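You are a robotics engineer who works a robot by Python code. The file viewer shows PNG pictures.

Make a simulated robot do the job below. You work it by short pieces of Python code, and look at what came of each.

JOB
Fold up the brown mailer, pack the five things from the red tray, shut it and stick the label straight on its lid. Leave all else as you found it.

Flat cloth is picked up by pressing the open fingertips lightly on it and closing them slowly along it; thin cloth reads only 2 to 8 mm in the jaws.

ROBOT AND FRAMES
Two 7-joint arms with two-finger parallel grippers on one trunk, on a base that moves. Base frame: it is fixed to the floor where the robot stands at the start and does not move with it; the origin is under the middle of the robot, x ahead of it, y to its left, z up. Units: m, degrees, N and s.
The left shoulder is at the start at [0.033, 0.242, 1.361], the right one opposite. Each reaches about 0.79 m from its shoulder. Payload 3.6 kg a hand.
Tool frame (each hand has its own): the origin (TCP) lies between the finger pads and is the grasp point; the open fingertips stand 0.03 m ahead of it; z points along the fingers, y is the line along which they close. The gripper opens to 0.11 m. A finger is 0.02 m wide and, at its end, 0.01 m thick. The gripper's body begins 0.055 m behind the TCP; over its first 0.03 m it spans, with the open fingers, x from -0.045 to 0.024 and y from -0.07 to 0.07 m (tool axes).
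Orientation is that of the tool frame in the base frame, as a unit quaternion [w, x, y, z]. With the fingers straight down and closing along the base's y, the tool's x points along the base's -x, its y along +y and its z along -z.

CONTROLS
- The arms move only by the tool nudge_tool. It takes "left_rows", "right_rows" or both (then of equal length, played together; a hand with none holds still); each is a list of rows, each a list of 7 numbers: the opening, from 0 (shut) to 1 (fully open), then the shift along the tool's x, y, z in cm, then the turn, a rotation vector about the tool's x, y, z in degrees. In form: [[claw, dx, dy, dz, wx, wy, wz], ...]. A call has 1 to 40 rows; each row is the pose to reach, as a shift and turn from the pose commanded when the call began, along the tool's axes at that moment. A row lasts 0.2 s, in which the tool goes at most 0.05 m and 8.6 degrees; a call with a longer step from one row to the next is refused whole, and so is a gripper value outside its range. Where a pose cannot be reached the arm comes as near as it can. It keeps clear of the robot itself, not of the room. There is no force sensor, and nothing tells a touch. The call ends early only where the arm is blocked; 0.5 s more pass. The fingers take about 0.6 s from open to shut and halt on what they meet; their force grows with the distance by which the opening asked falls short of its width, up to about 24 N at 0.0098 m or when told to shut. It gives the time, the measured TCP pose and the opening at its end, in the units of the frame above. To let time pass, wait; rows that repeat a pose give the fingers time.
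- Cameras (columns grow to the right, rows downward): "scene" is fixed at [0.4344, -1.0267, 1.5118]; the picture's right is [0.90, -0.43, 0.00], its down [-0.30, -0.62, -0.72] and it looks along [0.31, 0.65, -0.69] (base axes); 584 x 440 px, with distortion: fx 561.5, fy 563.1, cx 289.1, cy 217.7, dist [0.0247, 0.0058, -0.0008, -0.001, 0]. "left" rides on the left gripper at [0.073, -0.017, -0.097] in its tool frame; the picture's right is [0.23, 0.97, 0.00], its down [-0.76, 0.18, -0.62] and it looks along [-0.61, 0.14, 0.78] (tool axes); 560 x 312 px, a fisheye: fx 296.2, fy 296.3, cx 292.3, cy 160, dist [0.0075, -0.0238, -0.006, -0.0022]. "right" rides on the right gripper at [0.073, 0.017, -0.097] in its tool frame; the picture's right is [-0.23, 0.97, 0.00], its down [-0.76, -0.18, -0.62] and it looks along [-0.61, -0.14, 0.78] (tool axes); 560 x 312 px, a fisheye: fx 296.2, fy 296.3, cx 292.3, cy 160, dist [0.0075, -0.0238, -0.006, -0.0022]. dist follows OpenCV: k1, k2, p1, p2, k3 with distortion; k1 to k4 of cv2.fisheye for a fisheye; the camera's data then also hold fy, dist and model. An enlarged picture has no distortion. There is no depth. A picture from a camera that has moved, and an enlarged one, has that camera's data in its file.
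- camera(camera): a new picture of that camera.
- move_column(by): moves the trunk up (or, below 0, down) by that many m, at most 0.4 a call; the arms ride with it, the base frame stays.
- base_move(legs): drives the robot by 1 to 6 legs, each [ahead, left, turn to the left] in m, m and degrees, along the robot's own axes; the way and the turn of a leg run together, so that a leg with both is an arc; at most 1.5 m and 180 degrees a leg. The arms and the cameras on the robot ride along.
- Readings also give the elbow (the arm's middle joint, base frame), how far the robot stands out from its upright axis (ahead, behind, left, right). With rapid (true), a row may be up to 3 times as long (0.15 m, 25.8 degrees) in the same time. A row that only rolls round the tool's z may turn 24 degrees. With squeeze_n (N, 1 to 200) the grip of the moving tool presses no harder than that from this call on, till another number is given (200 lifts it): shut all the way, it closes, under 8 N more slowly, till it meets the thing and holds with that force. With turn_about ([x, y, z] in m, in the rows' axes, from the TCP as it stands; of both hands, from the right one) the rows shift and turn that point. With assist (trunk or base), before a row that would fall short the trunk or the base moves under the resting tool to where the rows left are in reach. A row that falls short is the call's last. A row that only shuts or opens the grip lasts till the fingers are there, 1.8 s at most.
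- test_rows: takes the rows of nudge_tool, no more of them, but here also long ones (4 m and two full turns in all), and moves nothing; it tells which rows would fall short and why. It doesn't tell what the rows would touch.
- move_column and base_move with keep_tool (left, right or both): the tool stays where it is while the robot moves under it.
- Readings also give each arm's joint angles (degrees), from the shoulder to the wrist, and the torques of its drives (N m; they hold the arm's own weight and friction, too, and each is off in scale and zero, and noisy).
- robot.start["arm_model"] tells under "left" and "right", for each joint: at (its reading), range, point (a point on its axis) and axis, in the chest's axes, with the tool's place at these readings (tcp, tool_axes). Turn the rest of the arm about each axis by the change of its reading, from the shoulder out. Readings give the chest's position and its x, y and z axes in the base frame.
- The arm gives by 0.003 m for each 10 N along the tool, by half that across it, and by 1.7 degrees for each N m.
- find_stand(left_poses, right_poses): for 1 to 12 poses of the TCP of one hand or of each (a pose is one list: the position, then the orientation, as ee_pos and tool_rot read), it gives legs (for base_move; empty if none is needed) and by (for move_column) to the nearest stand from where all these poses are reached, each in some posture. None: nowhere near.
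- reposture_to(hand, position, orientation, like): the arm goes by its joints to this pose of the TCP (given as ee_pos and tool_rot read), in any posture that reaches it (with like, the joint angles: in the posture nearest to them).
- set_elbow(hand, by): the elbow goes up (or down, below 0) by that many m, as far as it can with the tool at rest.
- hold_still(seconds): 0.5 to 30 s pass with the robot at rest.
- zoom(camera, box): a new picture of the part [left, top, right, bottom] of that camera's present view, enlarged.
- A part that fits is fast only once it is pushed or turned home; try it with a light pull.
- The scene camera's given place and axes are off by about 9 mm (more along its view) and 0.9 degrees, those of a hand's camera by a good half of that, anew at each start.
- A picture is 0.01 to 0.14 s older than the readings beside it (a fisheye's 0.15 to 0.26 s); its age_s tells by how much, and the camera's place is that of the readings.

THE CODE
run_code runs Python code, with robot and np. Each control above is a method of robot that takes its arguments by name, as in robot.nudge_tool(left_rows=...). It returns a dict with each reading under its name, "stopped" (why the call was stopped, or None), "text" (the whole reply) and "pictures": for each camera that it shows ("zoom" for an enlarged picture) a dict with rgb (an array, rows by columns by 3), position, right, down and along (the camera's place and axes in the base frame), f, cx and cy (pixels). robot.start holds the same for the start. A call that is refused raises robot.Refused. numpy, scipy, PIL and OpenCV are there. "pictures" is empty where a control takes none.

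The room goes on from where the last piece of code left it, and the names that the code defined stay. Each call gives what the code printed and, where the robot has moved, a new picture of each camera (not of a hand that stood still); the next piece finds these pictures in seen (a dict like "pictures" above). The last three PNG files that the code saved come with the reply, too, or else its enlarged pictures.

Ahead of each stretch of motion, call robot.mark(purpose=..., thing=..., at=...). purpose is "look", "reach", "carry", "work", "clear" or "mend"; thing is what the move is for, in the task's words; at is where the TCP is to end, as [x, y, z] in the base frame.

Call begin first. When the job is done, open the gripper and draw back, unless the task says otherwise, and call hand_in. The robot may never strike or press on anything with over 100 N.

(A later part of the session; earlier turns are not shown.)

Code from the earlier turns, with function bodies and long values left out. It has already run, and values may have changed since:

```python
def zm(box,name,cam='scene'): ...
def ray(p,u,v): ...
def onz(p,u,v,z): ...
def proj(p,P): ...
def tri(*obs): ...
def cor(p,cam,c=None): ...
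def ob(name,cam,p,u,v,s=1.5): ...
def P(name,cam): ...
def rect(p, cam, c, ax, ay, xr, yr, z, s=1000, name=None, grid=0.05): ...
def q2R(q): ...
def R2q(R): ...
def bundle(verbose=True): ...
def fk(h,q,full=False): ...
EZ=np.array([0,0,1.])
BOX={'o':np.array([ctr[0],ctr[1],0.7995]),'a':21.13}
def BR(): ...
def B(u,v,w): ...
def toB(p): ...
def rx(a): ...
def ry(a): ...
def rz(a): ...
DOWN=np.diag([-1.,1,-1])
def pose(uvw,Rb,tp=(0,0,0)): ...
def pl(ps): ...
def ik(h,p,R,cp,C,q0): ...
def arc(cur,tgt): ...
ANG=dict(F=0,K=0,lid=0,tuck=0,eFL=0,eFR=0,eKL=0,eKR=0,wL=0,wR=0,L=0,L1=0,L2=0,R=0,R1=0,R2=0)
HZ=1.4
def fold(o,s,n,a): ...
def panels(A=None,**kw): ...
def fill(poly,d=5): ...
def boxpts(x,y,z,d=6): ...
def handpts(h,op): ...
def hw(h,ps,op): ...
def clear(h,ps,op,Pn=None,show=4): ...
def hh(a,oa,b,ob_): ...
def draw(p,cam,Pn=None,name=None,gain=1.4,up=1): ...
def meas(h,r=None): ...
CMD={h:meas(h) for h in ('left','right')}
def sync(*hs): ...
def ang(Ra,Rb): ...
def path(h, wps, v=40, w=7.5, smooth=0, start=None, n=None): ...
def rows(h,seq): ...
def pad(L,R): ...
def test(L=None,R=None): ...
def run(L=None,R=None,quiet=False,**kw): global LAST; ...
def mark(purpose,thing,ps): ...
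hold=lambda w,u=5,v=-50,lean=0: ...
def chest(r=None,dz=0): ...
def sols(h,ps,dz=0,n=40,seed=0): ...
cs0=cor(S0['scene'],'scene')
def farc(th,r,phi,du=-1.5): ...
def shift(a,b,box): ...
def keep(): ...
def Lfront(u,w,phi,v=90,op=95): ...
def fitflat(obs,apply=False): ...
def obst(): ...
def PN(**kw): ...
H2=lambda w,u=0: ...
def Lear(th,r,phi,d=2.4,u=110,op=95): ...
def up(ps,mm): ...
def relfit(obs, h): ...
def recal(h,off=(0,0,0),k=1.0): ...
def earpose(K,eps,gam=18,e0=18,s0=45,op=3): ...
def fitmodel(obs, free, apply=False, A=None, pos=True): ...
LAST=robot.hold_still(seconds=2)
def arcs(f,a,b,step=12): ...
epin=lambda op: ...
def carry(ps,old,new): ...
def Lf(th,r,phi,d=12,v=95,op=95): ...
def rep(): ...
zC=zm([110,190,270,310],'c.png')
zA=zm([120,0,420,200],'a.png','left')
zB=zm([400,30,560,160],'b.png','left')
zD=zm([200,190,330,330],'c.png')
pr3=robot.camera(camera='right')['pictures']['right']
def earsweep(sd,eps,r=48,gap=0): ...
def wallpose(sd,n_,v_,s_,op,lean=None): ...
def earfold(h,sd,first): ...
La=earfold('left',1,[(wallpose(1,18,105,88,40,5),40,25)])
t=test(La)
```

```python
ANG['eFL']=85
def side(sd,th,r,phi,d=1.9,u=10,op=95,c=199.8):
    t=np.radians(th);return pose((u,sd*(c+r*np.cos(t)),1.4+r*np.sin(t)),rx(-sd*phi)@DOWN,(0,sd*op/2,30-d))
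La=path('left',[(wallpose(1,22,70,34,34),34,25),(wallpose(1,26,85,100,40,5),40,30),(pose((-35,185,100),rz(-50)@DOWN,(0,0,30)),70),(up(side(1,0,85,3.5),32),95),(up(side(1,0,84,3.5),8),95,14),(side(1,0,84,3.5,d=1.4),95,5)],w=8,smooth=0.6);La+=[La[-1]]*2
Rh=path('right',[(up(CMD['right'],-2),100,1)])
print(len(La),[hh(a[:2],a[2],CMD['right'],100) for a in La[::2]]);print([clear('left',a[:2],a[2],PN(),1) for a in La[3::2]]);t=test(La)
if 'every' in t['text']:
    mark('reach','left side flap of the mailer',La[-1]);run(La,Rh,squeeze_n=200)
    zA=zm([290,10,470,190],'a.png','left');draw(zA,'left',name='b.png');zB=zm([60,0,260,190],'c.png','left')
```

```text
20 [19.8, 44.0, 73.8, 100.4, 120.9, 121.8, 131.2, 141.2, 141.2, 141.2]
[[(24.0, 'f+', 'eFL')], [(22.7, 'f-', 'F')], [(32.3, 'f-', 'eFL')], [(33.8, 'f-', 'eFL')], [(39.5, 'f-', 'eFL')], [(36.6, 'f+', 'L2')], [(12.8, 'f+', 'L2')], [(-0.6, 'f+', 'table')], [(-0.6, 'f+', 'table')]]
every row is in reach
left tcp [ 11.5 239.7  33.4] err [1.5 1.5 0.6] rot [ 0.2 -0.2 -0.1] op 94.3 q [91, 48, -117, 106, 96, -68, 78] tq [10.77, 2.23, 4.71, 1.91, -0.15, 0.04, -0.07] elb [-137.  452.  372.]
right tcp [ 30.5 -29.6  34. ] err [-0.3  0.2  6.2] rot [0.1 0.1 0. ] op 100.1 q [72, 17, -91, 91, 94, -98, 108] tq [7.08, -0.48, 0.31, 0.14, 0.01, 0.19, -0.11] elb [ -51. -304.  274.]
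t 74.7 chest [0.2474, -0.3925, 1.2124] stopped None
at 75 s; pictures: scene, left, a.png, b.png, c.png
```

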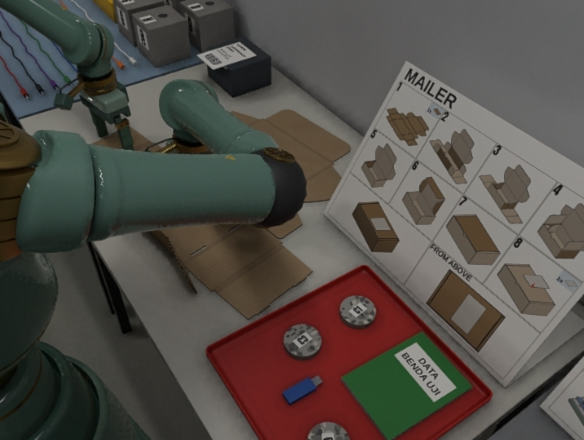

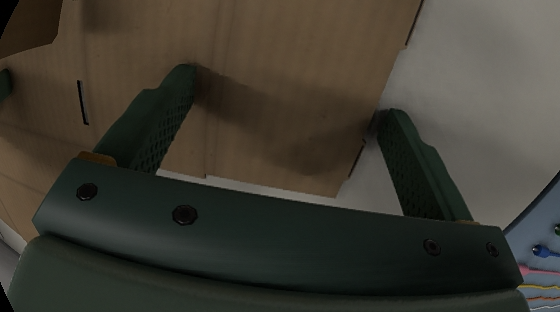

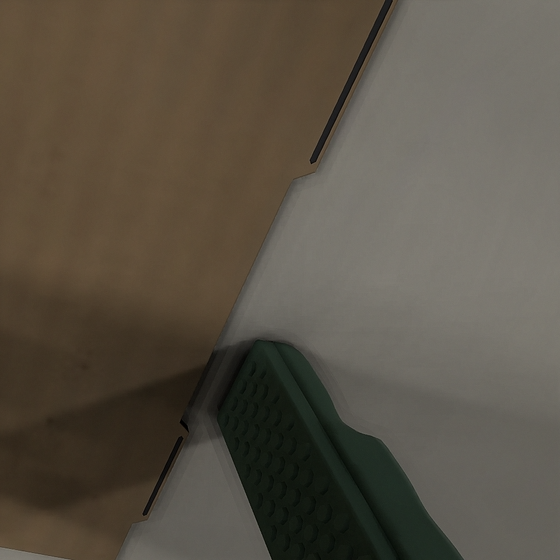

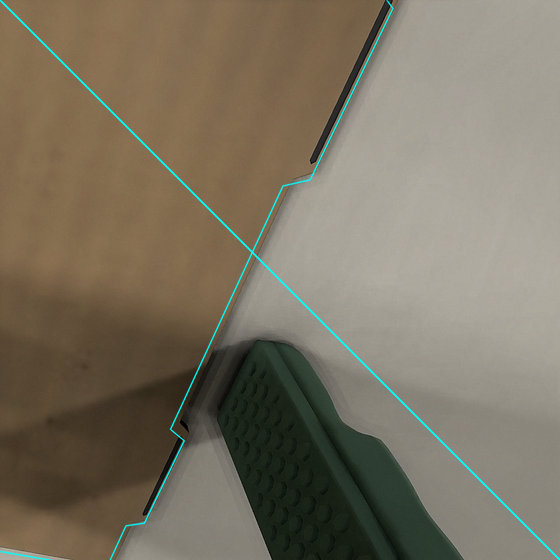

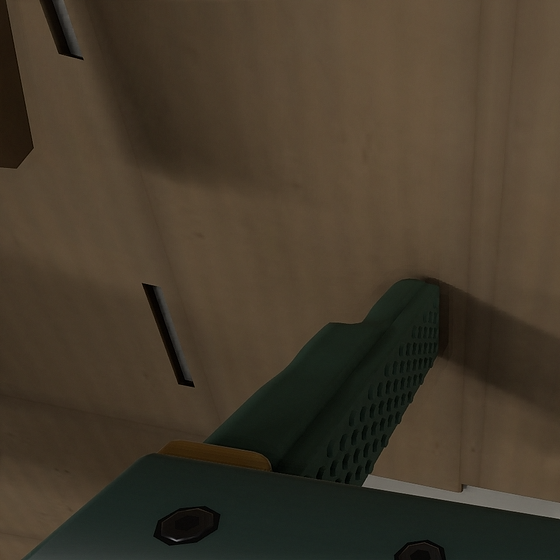

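```python
c=cor(zB,'left');print('creases',[toB(onz(c,u,v,0.802)).round(1).tolist() for u,v in ((478,50),(514,50),(463,480),(490,420),(104,60),(215,380))]);print('slots',[toB(onz(c,u,v,0.802)).round(1).tolist() for u,v in ((60,54),(83,59),(142,283),(157,285),(179,384),(195,387))])
c=cor(zA,'left');print('edge',[toB(onz(c,u,v,0.802)).round(1).tolist() for u,v in ((293,179),(315,171),(181,421),(188,432),(145,521),(133,523))])
for e in (80,85,90): print(e,proj(cor(zB,'left'),[B(*p_) for p_ in panels(eFL=e)['eFL'][[1,2]]]).round().tolist())
La=path('left',[(side(1,0,80.5,3.5,d=2.2,u=4),95,4),(side(1,0,74.6,3.5,d=2.0,u=4),95,3)])
La+=path('left',[(side(1,th,r,ph,u=4),95,vv) for th,r,ph,vv in ((3,74.4,4,4),(8,74.2,4.5,6),(16,74,5,9),(28,74,5,12))],start=La[-1]);La+=[La[-1]]
mark('work','left side flap of the mailer',side(1,70,74,5,u=4))
run(La)
zD=zm([70,70,190,170],'c.png')
```

```text
creases [[-46.5, 196.9, 2.8], [-48.1, 203.9, 2.8], [68.7, 198.8, 2.8], [41.7, 205.8, 2.8], [-27.3, 121.0, 2.8], [49.2, 124.0, 2.8]]
slots [[-26.2, 112.2, 2.8], [-26.4, 116.7, 2.8], [22.3, 112.3, 2.8], [21.9, 116.1, 2.8], [53.7, 112.6, 2.8], [53.5, 117.2, 2.8]]
edge [[-27.7, 278.3, 2.8], [-29.7, 281.1, 2.8], [22.6, 278.5, 2.8], [24.9, 281.0, 2.8], [51.3, 281.0, 2.8], [52.6, 278.5, 2.8]]
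80 [[93.0, 164.0], [82.0, 185.0]]
85 [[62.0, 160.0], [49.0, 182.0]]
90 [[30.0, 153.0], [14.0, 175.0]]
left tcp [  4.3 223.2  70.5] err [0.3 2.9 2.2] rot [ 1.  -0.   0.1] op 96.3 q [96, 48, -118, 112, 100, -71, 82] tq [11.28, -2.35, 6.5, 3.28, 0.59, 1.64, -0.1] elb [-135.  452.  392.]
right tcp [ 30.5 -29.6  34. ] err [-0.3  0.2  6.2] rot [0.1 0.1 0.1] op 100.1 q [72, 17, -91, 91, 94, -98, 108] tq [6.71, -0.41, 0.76, 0.71, -0.05, 0.6, -0.12] elb [ -51. -304.  274.]
t 76.9 chest [0.2465, -0.393, 1.2099] stopped None
at 77 s; pictures: scene, left, c.png
```

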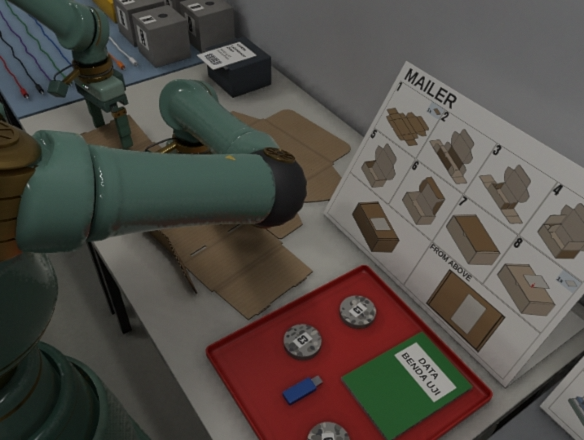

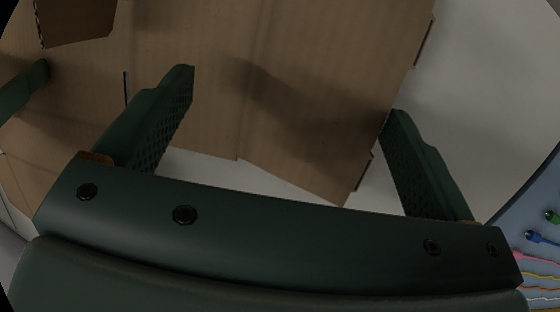

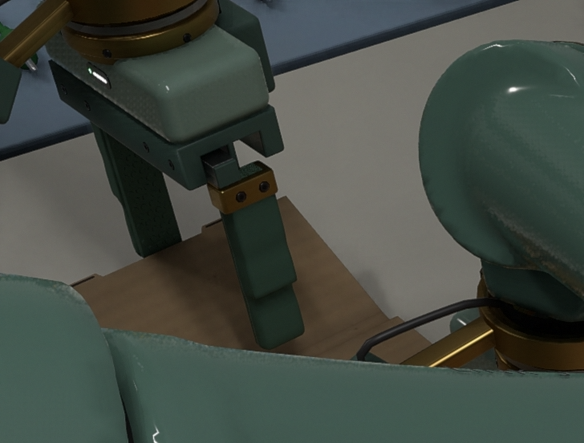

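```python
ANG['eFL']=90
La=path('left',[(side(1,th,r,ph,u=4),95,14) for th,r,ph in ((40,74.6,5),(52,74.8,4),(64,74.8,2),(76,74.8,0))])
La+=path('left',[(side(1,74,90,0,u=4),95,10),(side(1,78,104,0,u=4),95,14)],start=La[-1]);La+=[La[-1]]*2
run(La)
zD=zm([70,70,190,170],'c.png');zA=zm([150,0,450,200],'a.png','left')
```

```text
left tcp [  2.6 175.3 130.6] err [-1.4  1.4 -0.6] rot [ 0.3 -0.3 -0.1] op 94.6 q [106, 40, -117, 116, 109, -80, 95] tq [11.82, 0.25, 5.44, 0.88, -0.02, 0.14, -0.19] elb [-105.  420.  429.]
right tcp [ 30.5 -29.6  34. ] err [-0.3  0.2  6.2] rot [0.1 0.1 0.1] op 100.1 q [72, 17, -91, 91, 94, -99, 108] tq [7.08, 0.01, 0.8, 0.53, -0.03, 0.39, 0.0] elb [ -51. -304.  274.]
t 78.9 chest [0.2469, -0.3935, 1.2099] stopped None
at 79 s; pictures: scene, left, c.png, a.png
```

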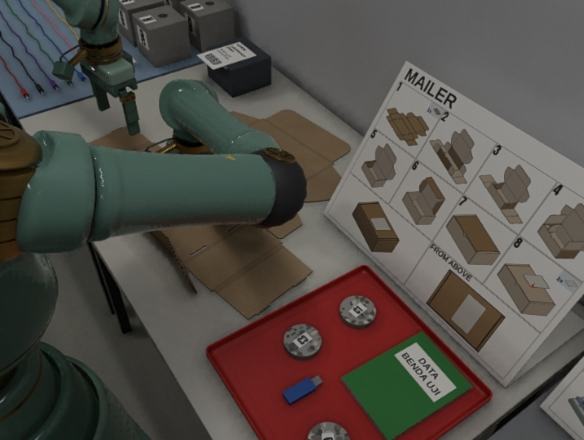

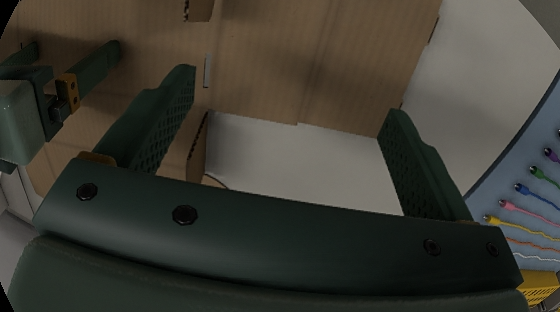

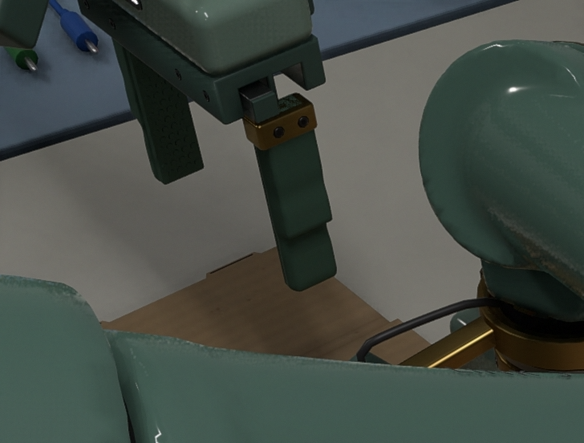

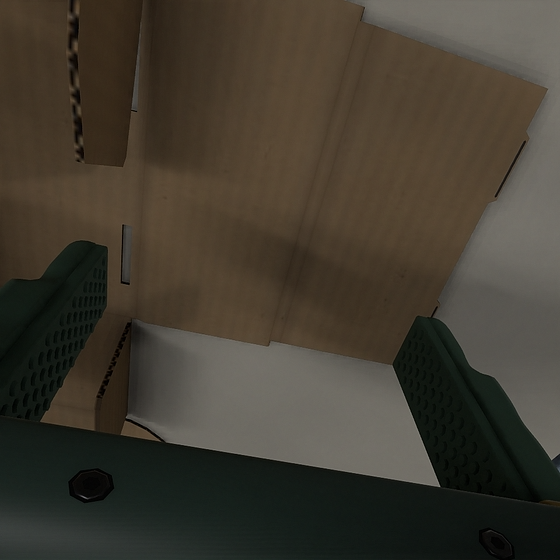

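```python
x=fitmodel([(None,(77.8,196.4,2.8),zA,'left',269,346),(None,(-77.8,196.4,2.8),zA,'left',365,7),(None,(25.3,111,2.8),zA,'left',121,224),(None,(56.3,111,2.8),zA,'left',121,284),(None,(77.8,196.4,2.8),zD,'scene',397,319),
('L2',10,zA,'left',547,88),('L2',1,zA,'left',393,364),('L2',1,zD,'scene',276,248),('eFL',3,zA,'left',79,163),('eFL',2,zA,'left',123,166)],['L2','eFL','F'],A=dict(ANG,L2=10))
draw(zD,'scene',panels(L2=x[3]),name='c.png');
```

```text
shift [-2.54  0.64 -0.01] {'L2': 3.1, 'eFL': 90.5, 'F': 77.7} res mm [-1.1  0.  -0.9 -1.1  1.2  0.6  0.2 -0.8 -1.  -0.1 -1.2 -0.6  4.9 -0.   5.6 -0.9  1.3 -0.  -1.1 -0.9]
at 79 s; pictures: c.png
```

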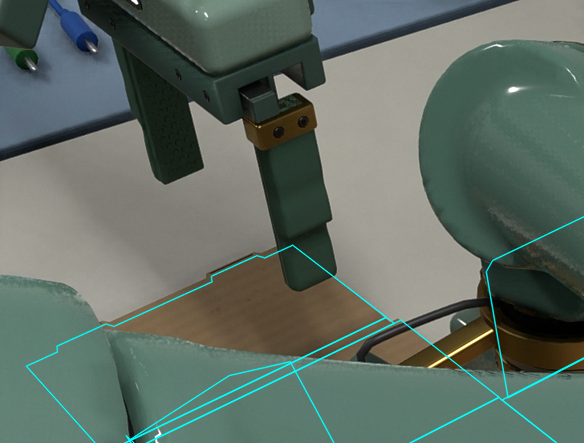

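```python
ANG['L2']=3.5;BOX['o']=B(-1.2,0.3,0)
def earfold(h,sd,first):
    n0,v0,o0=earsweep(sd,ANG['eF'+('L' if sd>0 else 'R')],gap=8)
    A_=path(h,first+[(wallpose(sd,n0,v0,88,o0,0),o0,35),(wallpose(sd,n0-9,v0,36,o0,3),o0,25)],smooth=0.6,w=8);wp=[]
    for e in range(-5,166,17):
        n_,v_,op=earsweep(sd,e);wp.append((wallpose(sd,n_,v_,28,op,float(np.interp(e,[0,60],[6,90-ANG['F']]))),op,16))
    wp.append((wallpose(sd,8.5,68,28,11),11,8))
    S=path(h,wp,smooth=0.4,start=A_[-1]);S+=[(*S[-1][:2],3.)]
    return A_,S
Ra,Rb=earfold('right',-1,[(pose((25,-40,40),rz(8)@DOWN,(0,0,30)),80,25),(pose((-10,-75,100),rz(35)@DOWN,(0,0,30)),40,35)])
HL=lambda w,u=15,v=45:hold(w,u=u,v=v)
La=path('left',[(pose((8,130,100),DOWN,(0,0,30)),90,15),(pose((12,55,95),DOWN,(0,0,30)),90,22),(HL(15),90,30),(HL(5),90,8),(HL(-3),90,5)],smooth=0.6)
La,Ra=pad(La,Ra)
print(len(La),len(Rb),[hh(a[:2],a[2],b[:2],b[2]) for a,b in zip(La,Ra)],hh(La[-1][:2],90,Rb[-1][:2],11));print([clear('right',a[:2],a[2],PN(),1) for a in Ra[1:]]);print([clear('left',a[:2],a[2],PN(),1) for a in La[:-3]]);t=test(La+[La[-1]]*len(Rb),Ra+Rb)
```

```text
15 11 [74.1, 62.8, 53.4, 42.4, 32.6, 29.8, 35.2, 56.0, 64.5, 80.0, 99.1, 112.0, 116.7, 117.6, 117.7] 29.0
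[[(38.7, 'f+', 'base')], [(56.2, 'f+', 'base')], [(70.6, 'f+', 'F')], [(63.5, 'f+', 'F')], [(51.8, 'f+', 'F')], [(34.3, 'f+', 'F')], [(19.3, 'f+', 'F')], [(12.3, 'f+', 'F')], [(10.4, 'f+', 'F')], [(10.5, 'f-', 'eFR')], [(12.2, 'f-', 'eFR')], [(15.5, 'f-', 'eFR')], [(12.8, 'f-', 'eFR')], [(11.3, 'f-', 'eFR')]]
[[(29.5, 'f-', 'eFL')], [(33.5, 'f-', 'eFL')], [(43.0, 'f-', 'eFL')], [(47.0, 'f+', 'eFL')], [(32.7, 'f+', 'eFL')], [(27.9, 'f+', 'eFL')], [(21.6, 'f+', 'eFL')], [(18.2, 'f+', 'eFL')], [(17.1, 'f+', 'eFL')], [(5.3, 'f-', 'base')], [(-0.8, 'f-', 'base')], [(-3.0, 'f+', 'table')]]
every row is in reach
at 79 s; pictures: scene
```

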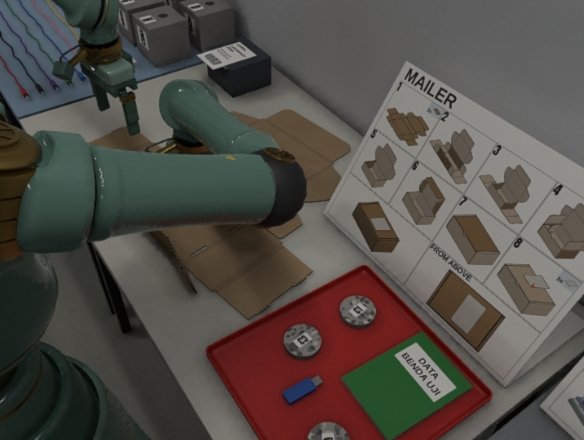

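```python
mark('reach','base and front right ear of the mailer',Ra[-1]);run(La,Ra)
if not LAST['stopped']:
    mark('work','front right ear of the mailer',Rb[-1]);run(R=Rb,squeeze_n=10)
```

```text
left tcp [15.6 44.6 34.1] err [ 0.6 -0.4  7.1] rot [ 0.   0.  -0.3] op 89.9 q [91, 14, -117, 95, 101, -73, 102] tq [8.44, 0.73, 1.17, 0.23, -0.56, 0.11, -0.13] elb [-47. 290. 361.]
right tcp [-140.7 -156.    54.9] err [-0.5 -1.3 -0.6] rot [ 0.1  0.1 -0.1] op 12.8 q [61, 44, -96, 140, 82, -111, 46] tq [9.03, 1.05, 3.86, 2.87, 0.03, -0.18, 0.0] elb [-120. -441.  260.]
t 83.1 chest [0.2485, -0.3923, 1.2114] stopped None
left tcp [15.8 44.6 34.1] err [ 0.8 -0.4  7.1] rot [ 0.   0.  -0.1] op 89.9 q [91, 14, -117, 95, 101, -73, 102] tq [8.39, 1.63, 1.85, 0.17, -0.68, 0.1, -0.11] elb [-47. 290. 361.]
right tcp [-86.1 -65.9  57.4] err [ 1.3  2.1 -1.2] rot [-0.  -0.2 -0.5] op 10.9 q [64, 25, -95, 126, 82, -118, 54] tq [9.27, -0.38, 3.77, 3.58, 0.89, 0.46, -0.11] elb [ -79. -350.  246.]
t 87.2 chest [0.2488, -0.3921, 1.2118] stopped None
at 87 s; pictures: scene, right, left
```

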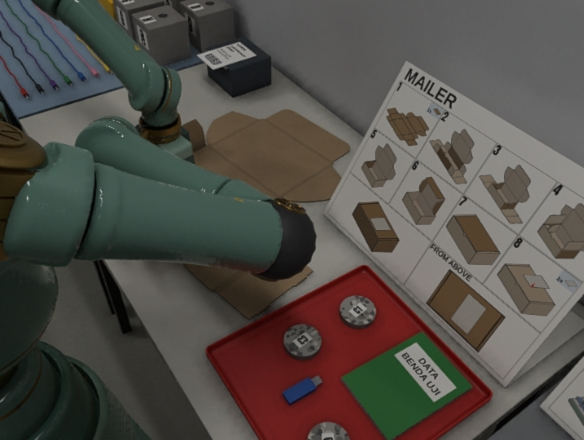

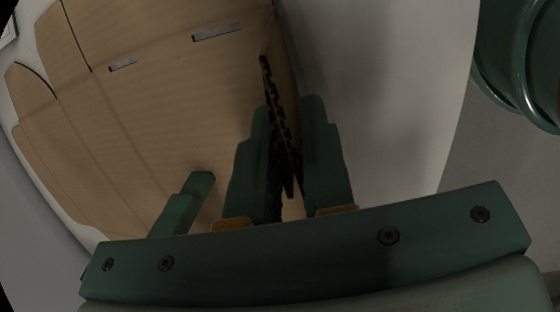

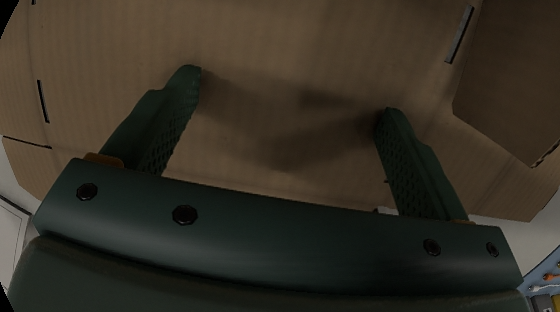

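```python
ANG['eFR']=90
def Rear(th,r,phi,d=1.9,u=108,op=95):
    t=np.radians(th);return pose((u,-114.5-r*np.cos(t),1.4+r*np.sin(t)),rx(phi)@DOWN,(0,-op/2,30-d))
def Kpin(K,lean,op=3,s0=36,e0=55,dv=0,dw=0):
    o,s,n=fold(np.array([77.5,0,HZ]),np.array([1.,0,0]),EZ,K)
    return pose(o+s0*s+e0*n+np.array([0,-116+dv,dw]),ry(-lean)@DOWN,(0,-op/2,14))
Ra=path('right',[(wallpose(-1,22,70,34,34),34,25),(wallpose(-1,26,85,102,40,5),40,30),(pose((15,-135,102),rz(45)@DOWN,(0,0,30)),70),(up(Rear(0,80,3.5),35),95),(up(Rear(0,79,3.5),8),95,14),(Rear(0,79,3.5,d=1.4),95,5)],w=8,smooth=0.6);Ra+=[Ra[-1]]*2
print(len(Ra),[hh(CMD['left'],90,a[:2],a[2]) for a in Ra[::2]]);print([clear('right',a[:2],a[2],PN(),2) for a in Ra[3::2]])
def Rb_plan(st_=None):
    S=path('right',[(Rear(0,75.5,3.5,d=2.2),95,4),(Rear(0,70,3.5,d=2.0),95,3)],start=st_)
    S+=path('right',[(Rear(th,r,ph),95,vv) for th,r,ph,vv in ((3,69.8,4,4),(8,69.7,5,6),(16,69.6,7,9),(28,69.8,9,13),(40,70,10,15),(53,70,10,15),(66,70,10,15),(79,70,10,15))],start=S[-1])
    S+=path('right',[(Rear(th,r,ph),95,vv) for th,r,ph,vv in ((76,86,12,12),(55,88,20,25),(33,86,26,25),(16,84,28,20))],start=S[-1],smooth=0.4)
    return S
Rb=Rb_plan(Ra[-1])
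Rc=path('right',[(Rear(18,56,28,d=0),95,16)]+[(Rear(t,53,28-8*max(0,t-120)/50,d=0),95,17) for t in np.linspace(32,160,10)]+[(Rear(170,53,20,d=0),95,8)],start=Rb[-1],smooth=0.3)
Rd=path('right',[(Rear(t,53,ph,d=0,op=op),op,17) for t,ph,op in ((150,18,80),(130,14,62),(110,8,48))]+[(Kpin(0,-10,30),30),(Kpin(0,-25,12),12)],start=Rc[-1],smooth=0.4)
Re=path('right',[(Kpin(K,K-25),0) for K in np.linspace(0,53,6)]+[(Kpin(K,l),0) for K,l in ((65,26),(78,23),(90,20))],start=Rd[-1],v=12)
for nm,S in (('b',Rb),('c',Rc),('d',Rd),('e',Re)): print(nm,len(S),min(hh(CMD['left'],90,a[:2],a[2]) for a in S),min([x for a in S[::2] for x in clear('right',a[:2],a[2],{k:v for k,v in PN().items() if k in('sheet','F','eFR')},9) if x[2]!='table']))
t=test(R=Ra+Rb+Rc+Rd+Re);print(clear('right',Re[-1][:2],3,PN(K=90,eKR=90),9))
```

```text
21 [32.0, 51.2, 64.3, 68.5, 69.4, 72.0, 75.1, 85.1, 88.8, 88.6, 88.6]
[[(27.4, 'f+', 'F'), (27.9, 'f-', 'eFR')], [(25.2, 'f+', 'eFR'), (25.9, 'f+', 'F')], [(19.4, 'f+', 'eFR'), (48.9, 'f+', 'F')], [(22.1, 'f+', 'eFR'), (81.5, 'f+', 'F')], [(43.8, 'f+', 'eFR'), (70.0, 'f-', 'R')], [(47.5, 'f-', 'eKR'), (47.8, 'f-', 'R')], [(24.4, 'f-', 'eKR'), (25.7, 'f-', 'table')], [(4.2, 'f-', 'table'), (5.4, 'f-', 'eKR')], [(-0.6, 'f-', 'table'), (3.4, 'f+', 'K')]]
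b 18 51.0 (52.5, 'body', 'eFR')
c 12 23.2 (69.0, 'f-', 'sheet')
d 8 25.6 (83.8, 'body', 'sheet')
e 11 39.5 (14.0, 'f+', 'eFR')
every row is in reach
[(0.1, 'f+', 'eKR'), (0.1, 'f-', 'eKR'), (14.0, 'f+', 'eFR'), (14.0, 'f-', 'eFR'), (16.2, 'f+', 'base'), (16.2, 'f-', 'R'), (16.2, 'f-', 'base'), (16.7, 'body', 'eFR'), (16.7, 'f+', 'R')]
at 87 s; pictures: scene
```

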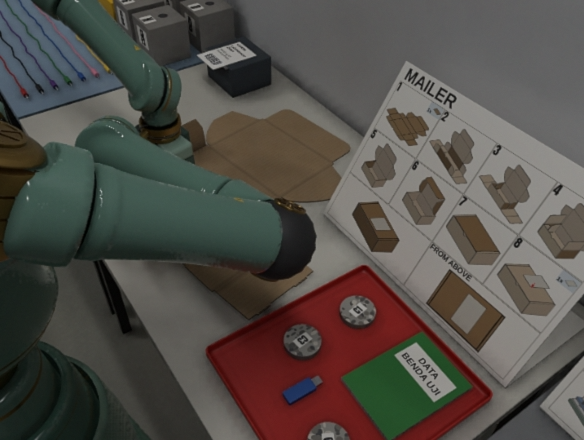

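```python
mark('reach','back right ear of the mailer',Ra[-1]);run(R=Ra,squeeze_n=200)
zA=zm([140,60,340,230],'a.png','right');draw(zA,'right',name='b.png')
```

```text
left tcp [15.7 44.6 34.1] err [ 0.7 -0.4  7.1] rot [ 0.1 -0.4 -0.2] op 89.7 q [91, 14, -117, 95, 101, -73, 102] tq [7.95, 1.75, 1.45, 1.06, -0.24, 0.16, -0.1] elb [-47. 290. 362.]
right tcp [ 111.3 -147.    34.4] err [3.3 0.8 1.6] rot [-0.7  0.  -0.4] op 95.3 q [68, 30, -81, 84, 96, -95, 85] tq [12.32, 0.3, 3.96, 0.55, 0.06, 0.38, -0.11] elb [ -70. -377.  275.]
t 91.4 chest [0.2477, -0.3917, 1.2111] stopped None
at 91 s; pictures: scene, right, a.png, b.png
```

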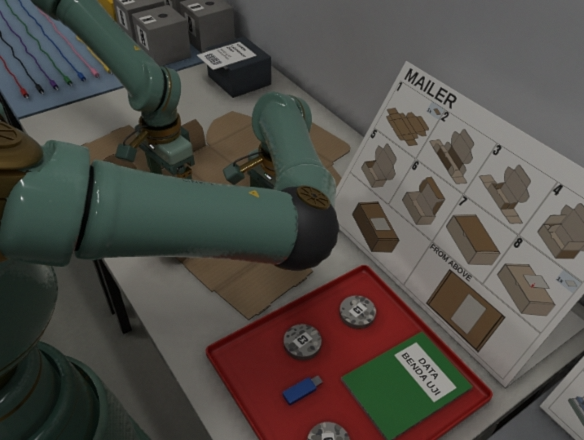

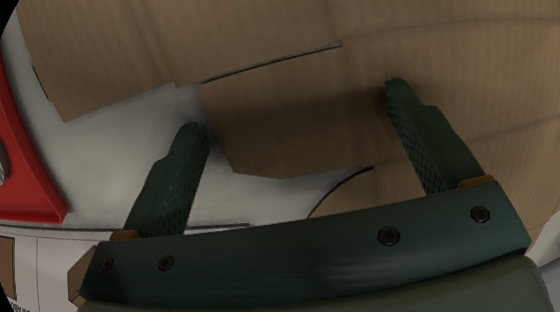

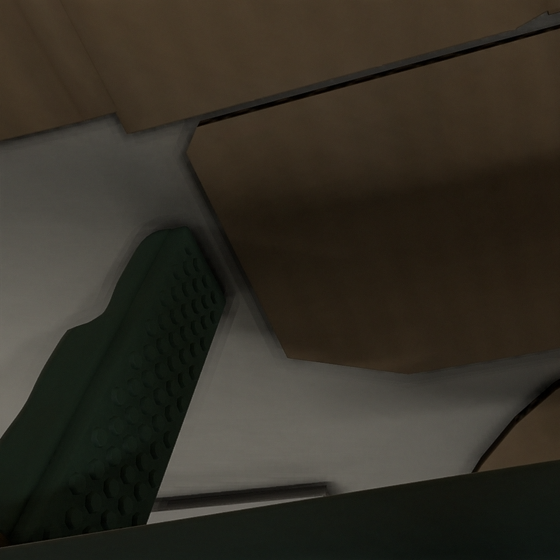

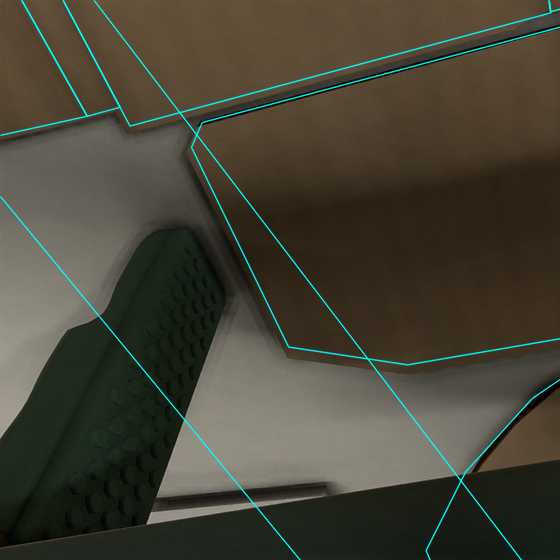

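```python
CMD['right']=(CMD['right'][0]+BR()@np.array([2.0,0.8,-1.0])/1000,CMD['right'][1])
Rb=Rb_plan();Rb+=[Rb[-1]]
mark('work','back right ear of the mailer',Rear(170,53,20,d=0));run(R=Rb)
zA=zm([140,20,400,230],'a.png','right');draw(zA,'right',panels(eKR=28),name='b.png')
```

```text
left tcp [15.7 44.6 34.1] err [ 0.7 -0.4  7.1] rot [ 0.1 -0.2 -0.2] op 89.7 q [91, 14, -117, 95, 101, -73, 102] tq [7.73, 0.81, 1.33, 0.17, -0.48, 0.07, -0.16] elb [-47. 289. 362.]
right tcp [ 105.9 -167.8   69.1] err [-2.1 -1.3 -2.6] rot [0.2 0.1 0.2] op 95.3 q [60, 43, -66, 89, 108, -80, 62] tq [13.56, 3.24, 5.48, 2.35, 0.32, 0.26, 0.03] elb [-116. -440.  267.]
t 95.4 chest [0.2478, -0.392, 1.211] stopped None
at 95 s; pictures: scene, right, a.png, b.png
```

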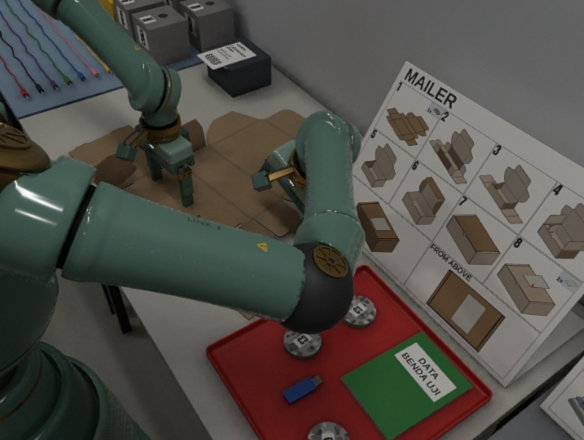

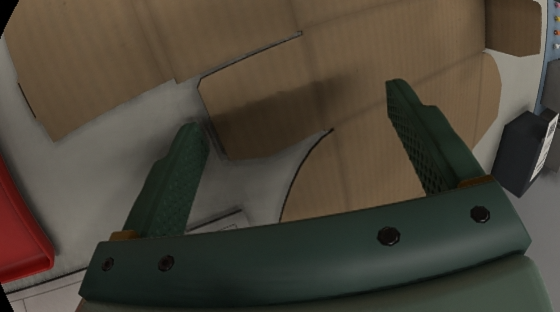

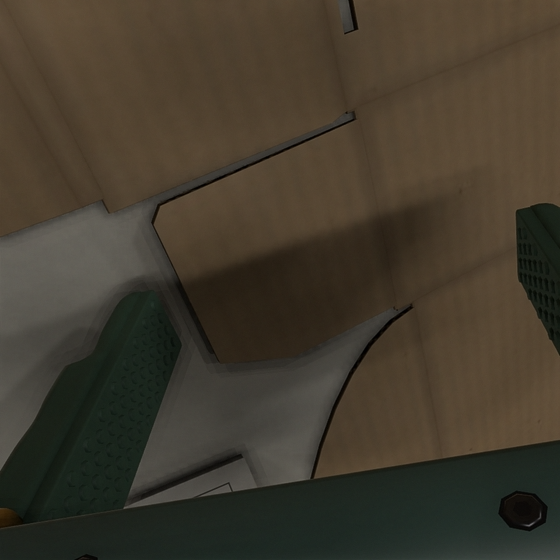

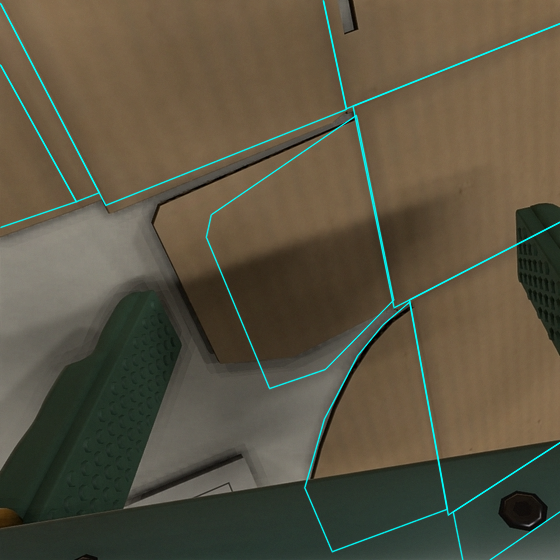

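```python
x=fitmodel([(None,(77.8,-196.4,2.8),zA,'right',109,213),(None,(56.3,-111.5,2.8),zA,'right',358,30),(None,(155,-107.5,2.8),zA,'right',412,307),(None,(80.5,-114.5,2.8),zA,'right',355,119),
('eKR',1,zA,'right',160,205),('eKR',2,zA,'right',153,222),('eKR',3,zA,'right',219,362),('eKR',4,zA,'right',300,357)],['eKR'],A=dict(ANG,eKR=5))
zD=zm([150,0,260,180],'a.png','right')
```

```text
shift [ 1.89  0.64 -0.18] {'eKR': 5.8} res mm [ 0.3 -0.9 -2.   0.5 -0.1 -1.3  1.7  0.3  0.9  0.2  0.9  0.8  0.5  0.1 -2.8 -0.5]
at 95 s; pictures: a.png
```

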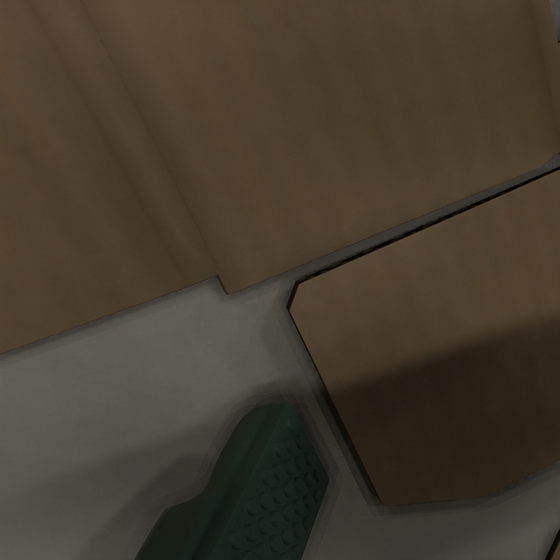

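```python
BOX['o']=B(1.0,0.3,0)
Rb=path('right',[(Rear(0,79,12,d=-4),95,12),(Rear(0,76,9,d=0.6),95,4),(Rear(0,69,9,d=0.6),95,4)])
Rb+=path('right',[(Rear(th,r,ph,d=dd),95,vv) for th,r,ph,dd,vv in ((8,69.3,13,3,6),(16,69,20,3,9),(27,68.3,29,3,12),(38,67,35,3,13),(52,65,35,3,13),(66,63,32,2,13))],start=Rb[-1]);Rb+=[Rb[-1]]
print(len(Rb));mark('mend','back right ear of the mailer',Rb[-1]);run(R=Rb)
zA=zm([140,20,400,230],'a.png','right')
```

```text
17
left tcp [15.2 44.7 34.1] err [ 1.2 -0.   7.1] rot [ 0.1 -0.2 -0.1] op 89.8 q [91, 14, -117, 95, 101, -73, 103] tq [7.74, 1.0, 1.91, 1.0, -0.39, 0.35, -0.25] elb [-48. 289. 362.]
right tcp [ 108.5 -114.9  106.7] err [ 0.5 -0.3 -1.2] rot [-0.2  0.2  0.2] op 95.4 q [63, 38, -66, 92, 109, -80, 69] tq [13.94, 2.34, 6.68, 2.19, 0.46, 0.6, -0.05] elb [ -95. -416.  272.]
t 99.2 chest [0.2478, -0.3919, 1.211] stopped None
at 99 s; pictures: scene, right, a.png
```

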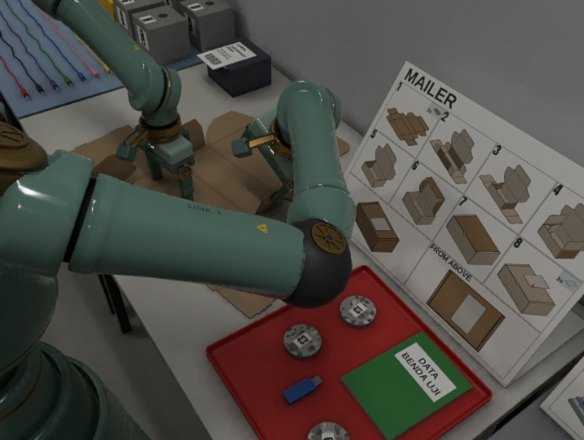

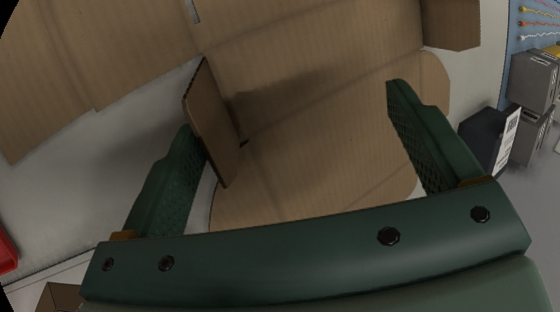

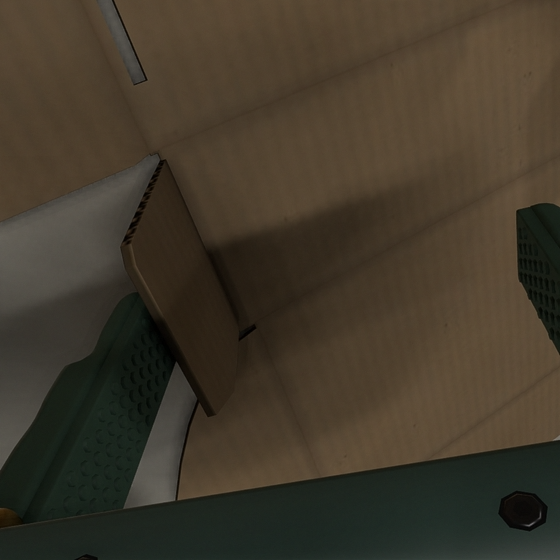

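```python
Rc=path('right',[(Rear(t,55,30-10*max(0,t-110)/60,d=0),95,17) for t in np.linspace(82,160,7)]+[(Rear(171,55,20,d=0),95,7)],smooth=0.3);Rc+=[Rc[-1]]
Rd=path('right',[(Rear(t,53,ph,d=0,op=op),op,17) for t,ph,op in ((150,18,80),(130,14,62),(110,8,48))]+[(Kpin(0,-10,30),30),(Kpin(0,-25,12),12)],start=Rc[-1],smooth=0.4)
Rd+=[(*Kpin(0,-25),0.)]*2
print(min(hh(CMD['left'],90,a[:2],a[2]) for a in Rc+Rd));mark('work','back right ear of the mailer',Rd[-1]);run(R=Rc+Rd,squeeze_n=200)
```

```text
21.8
left tcp [15.1 44.  32.5] err [ 1.1 -0.7  5.5] rot [ 0.1 -0.1  0. ] op 89.8 q [91, 14, -117, 95, 101, -73, 103] tq [7.55, 0.39, 1.7, 0.39, -0.43, 0.15, -0.2] elb [-48. 289. 362.]
right tcp [ 119.1 -114.1   67.2] err [-0.3  0.4 -1.9] rot [ 0.1 -0.2  0.4] op 2.3 q [77, 11, -84, 48, 131, -121, 81] tq [15.04, 0.37, 3.65, 0.78, 0.32, -0.26, 0.18] elb [ -34. -274.  305.]
t 103.5 chest [0.2479, -0.3916, 1.211] stopped None
at 104 s; pictures: scene, right
```

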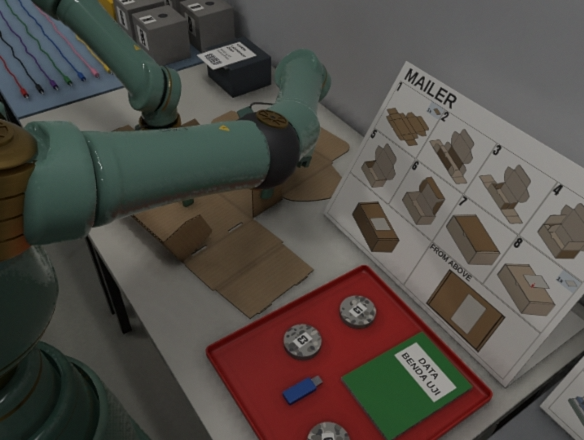

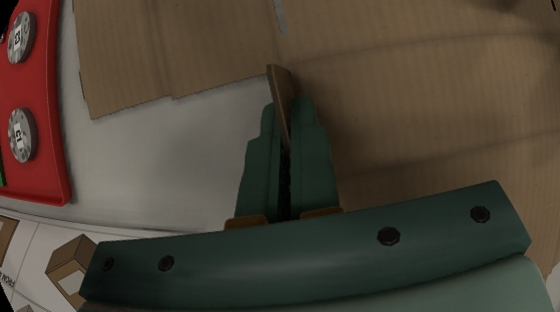

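```python
Re=path('right',[(Kpin(K,K-25),0) for K in np.linspace(0,54,10)[1:]],v=8,w=6);Re+=[Re[-1]]
print(clear('left',CMD['left'],90,PN(K=90,eKR=90),12))
mark('work','back wall of the mailer',Kpin(90,20));run(R=Re)
```

```text
[(-3.0, 'f+', 'table'), (-3.0, 'f-', 'table'), (-0.1, 'f-', 'base'), (0.1, 'f+', 'base'), (9.0, 'f+', 'eKL'), (12.3, 'body', 'lid'), (12.3, 'body', 'tuck'), (12.8, 'body', 'eKL'), (14.1, 'body', 'eFL'), (14.7, 'f+', 'eFL'), (16.4, 'f+', 'L'), (19.7, 'body', 'K')]
left tcp [15.5 43.4 33.4] err [ 1.5 -1.3  6.4] rot [-0.  -0.1 -0.6] op 89.8 q [91, 14, -117, 95, 101, -74, 102] tq [8.66, 1.9, 1.54, -0.26, -0.55, 0.28, 0.07] elb [-48. 289. 362.]
right tcp [  47.4 -115.8   74.3] err [ 0.  -1.3 -0.8] rot [ 0.2 -0.   0.2] op 2.3 q [69, 35, -92, 118, 63, -102, 122] tq [9.99, 0.78, 4.15, 3.22, 0.33, 0.13, 0.07] elb [ -83. -400.  279.]
t 106.2 chest [0.248, -0.3918, 1.211] stopped None
at 106 s; pictures: scene, right
```

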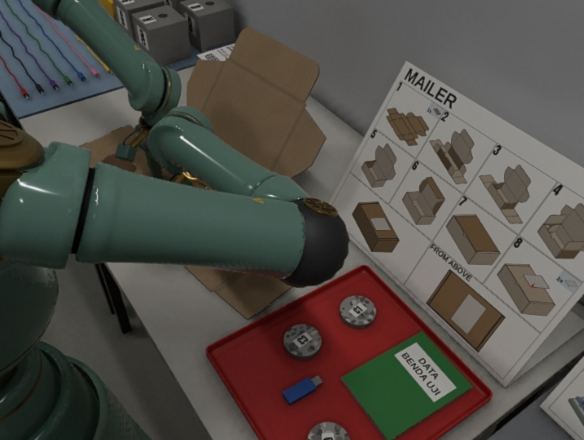

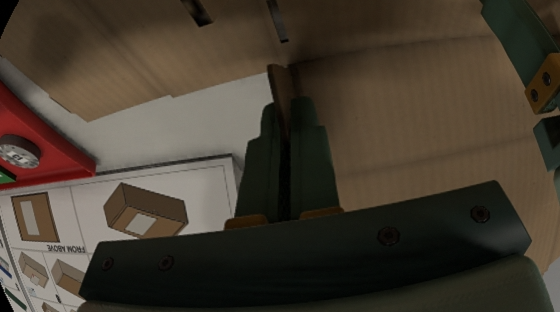

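```python
Re=path('right',[(Kpin(K,l),0) for K,l in ((63,28),(72,26),(81,24),(90,22))],v=7,w=6);Re+=[Re[-1]]
run(R=Re,squeeze_n=11)
zD=zm([140,0,340,200],'c.png');draw(zD,'scene',panels(K=88,eKR=90),name='c.png');draw(robot.camera(camera='right')['pictures']['right'],'right',panels(K=88,eKR=90),name='a.png',up=2)
draw(robot.camera(camera='left')['pictures']['left'],'left',panels(K=88,eKR=90),name='b.png',up=2);
```

```text
left tcp [15.  43.5 33.4] err [ 1.  -1.2  6.4] rot [-0.  -0.1 -0.5] op 90.0 q [91, 14, -117, 95, 101, -74, 102] tq [8.59, 1.44, 1.79, 0.02, -0.67, 0.27, 0.02] elb [-48. 289. 362.]
right tcp [  17.4 -113.7   53.1] err [0.1 0.8 2.7] rot [ 0.1 -0.9 -0.3] op 2.8 q [67, 35, -93, 119, 67, -102, 123] tq [7.39, 0.6, 2.29, 1.67, 1.14, 0.56, 0.0] elb [ -88. -403.  270.]
t 107.8 chest [0.2473, -0.3919, 1.211] stopped None
at 108 s; pictures: scene, right, c.png, a.png, b.png
```

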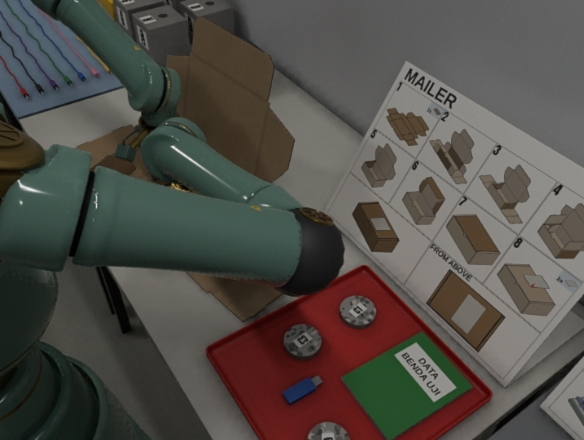

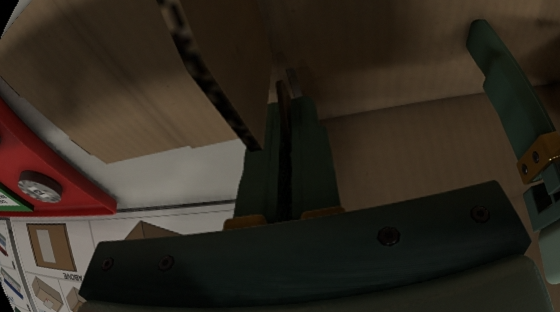

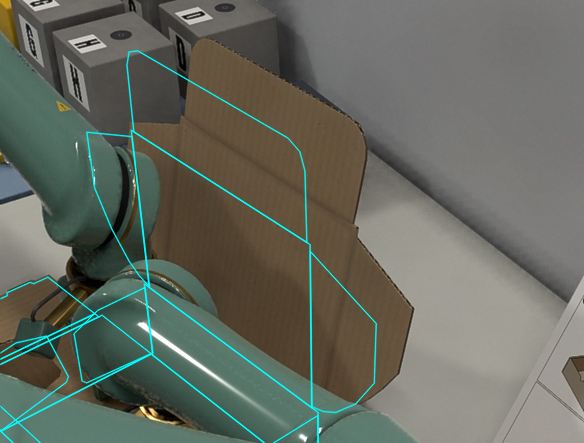

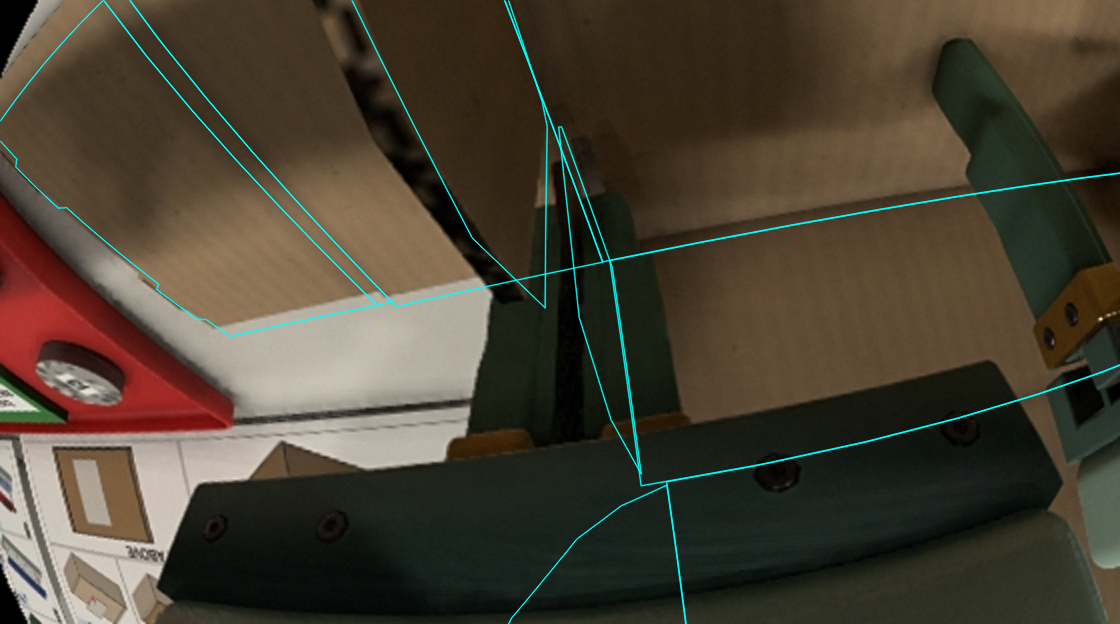

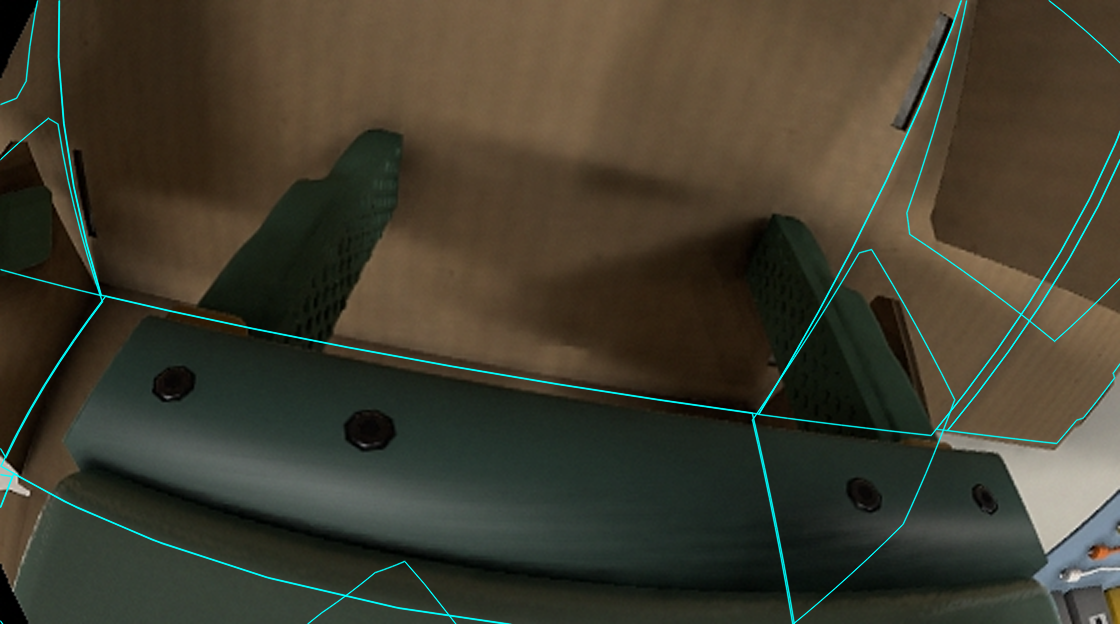

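```python
pr3=robot.camera(camera='right')['pictures']['right'];pl3=robot.camera(camera='left')['pictures']['left']
zE=zm([170,230,330,330],'a.png');zA=zm([220,30,360,170],'b.png','right');zB=zm([380,0,560,230],'c.png','left')
```

```text
at 108 s; pictures: a.png, b.png, c.png
```

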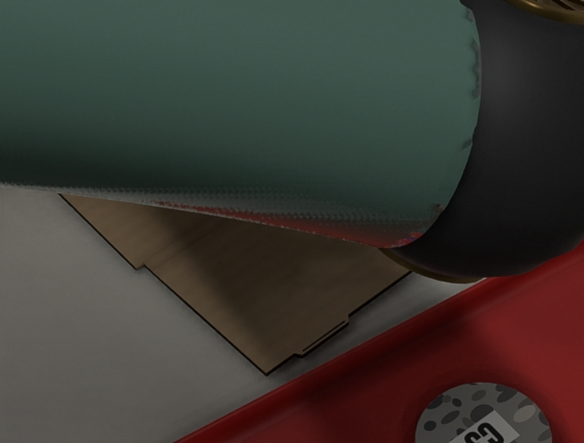

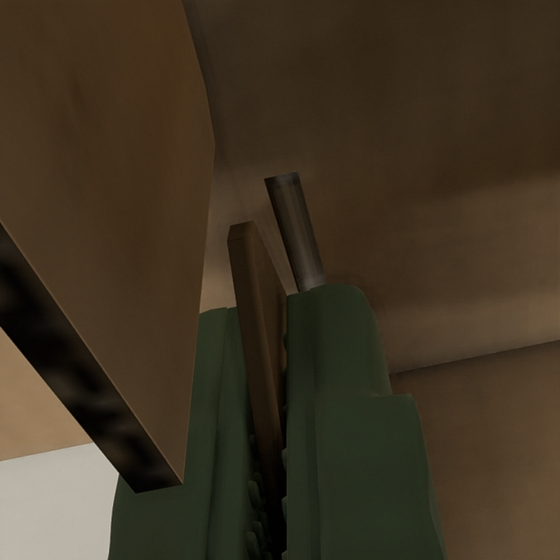

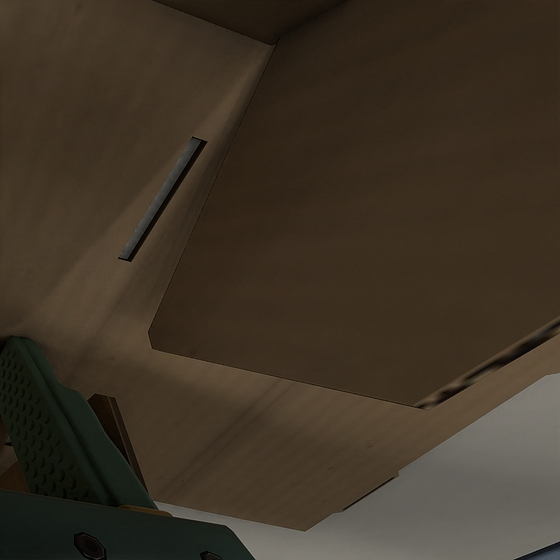

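```python
x=fitmodel([(None,(-70.6,-277.6,2.8),zE,'scene',267,373),(None,(-77.8,-196.4,2.8),zE,'scene',136,269),(None,(-25.3,111,2.8),zB,'left',118,260),(None,(-56.3,111,2.8),zB,'left',192,137),(None,(25.3,-111,2.8),zA,'right',298,173),(None,(-77.5,115,2.8),zB,'left',275,44),
('eKR',1,zA,'right',240,223),('eKL',1,zB,'left',96,396),('eFL',1,zB,'left',148,331),('eFL',3,zB,'left',430,408),('eFR',3,zA,'right',160,488),('lid',1,zD,'scene',183,116),('lid',2,zD,'scene',359,228),('wR',5,zD,'scene',414,308)],['K','lid','eKL','eKR','eFR','eFL','F'],A=dict(ANG,K=80,eKR=90))
```

```text
shift [-2.31  1.19 -1.29] {'K': 75.5, 'lid': -0.2, 'eKL': 87.5, 'eKR': 88.5, 'eFR': 89.6, 'eFL': 91.8, 'F': 66.8} res mm [-0.5 -1.2  0.1 -2.   1.  -0.1  0.6  2.1 -0.9  2.3 -0.  -1.3  0.1  0.5  0.2 -0.6  1.2  1.1 -0.8 -1.5 -0.1 -0.8  0.6  2.  -0.5  1.6  0.7  1.5]
at 108 s; pictures: none, as the robot has not moved
```

```python
for F in (77,67):
    Pn=panels(F=F);print(F,proj(cs0,[B(*p_) for p_ in Pn['eFR']]).round().tolist(),proj(cs0,[B(*p_) for p_ in Pn['F']]).round().tolist())
zD2=zm([70,110,220,260],'a.png');zA2=zm([100,0,300,120],'b.png','right');zB2=zm([0,0,120,130],'c.png','left')
```

```text
77 [[181.0, 262.0], [212.0, 236.0], [214.0, 233.0], [206.0, 215.0], [192.0, 220.0], [168.0, 238.0]] [[110.0, 195.0], [92.0, 168.0], [168.0, 237.0], [182.0, 263.0]]
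67 [[181.0, 262.0], [210.0, 232.0], [211.0, 230.0], [199.0, 215.0], [184.0, 223.0], [162.0, 244.0]] [[110.0, 195.0], [86.0, 173.0], [161.0, 243.0], [182.0, 263.0]]
at 108 s; pictures: a.png, b.png, c.png
```

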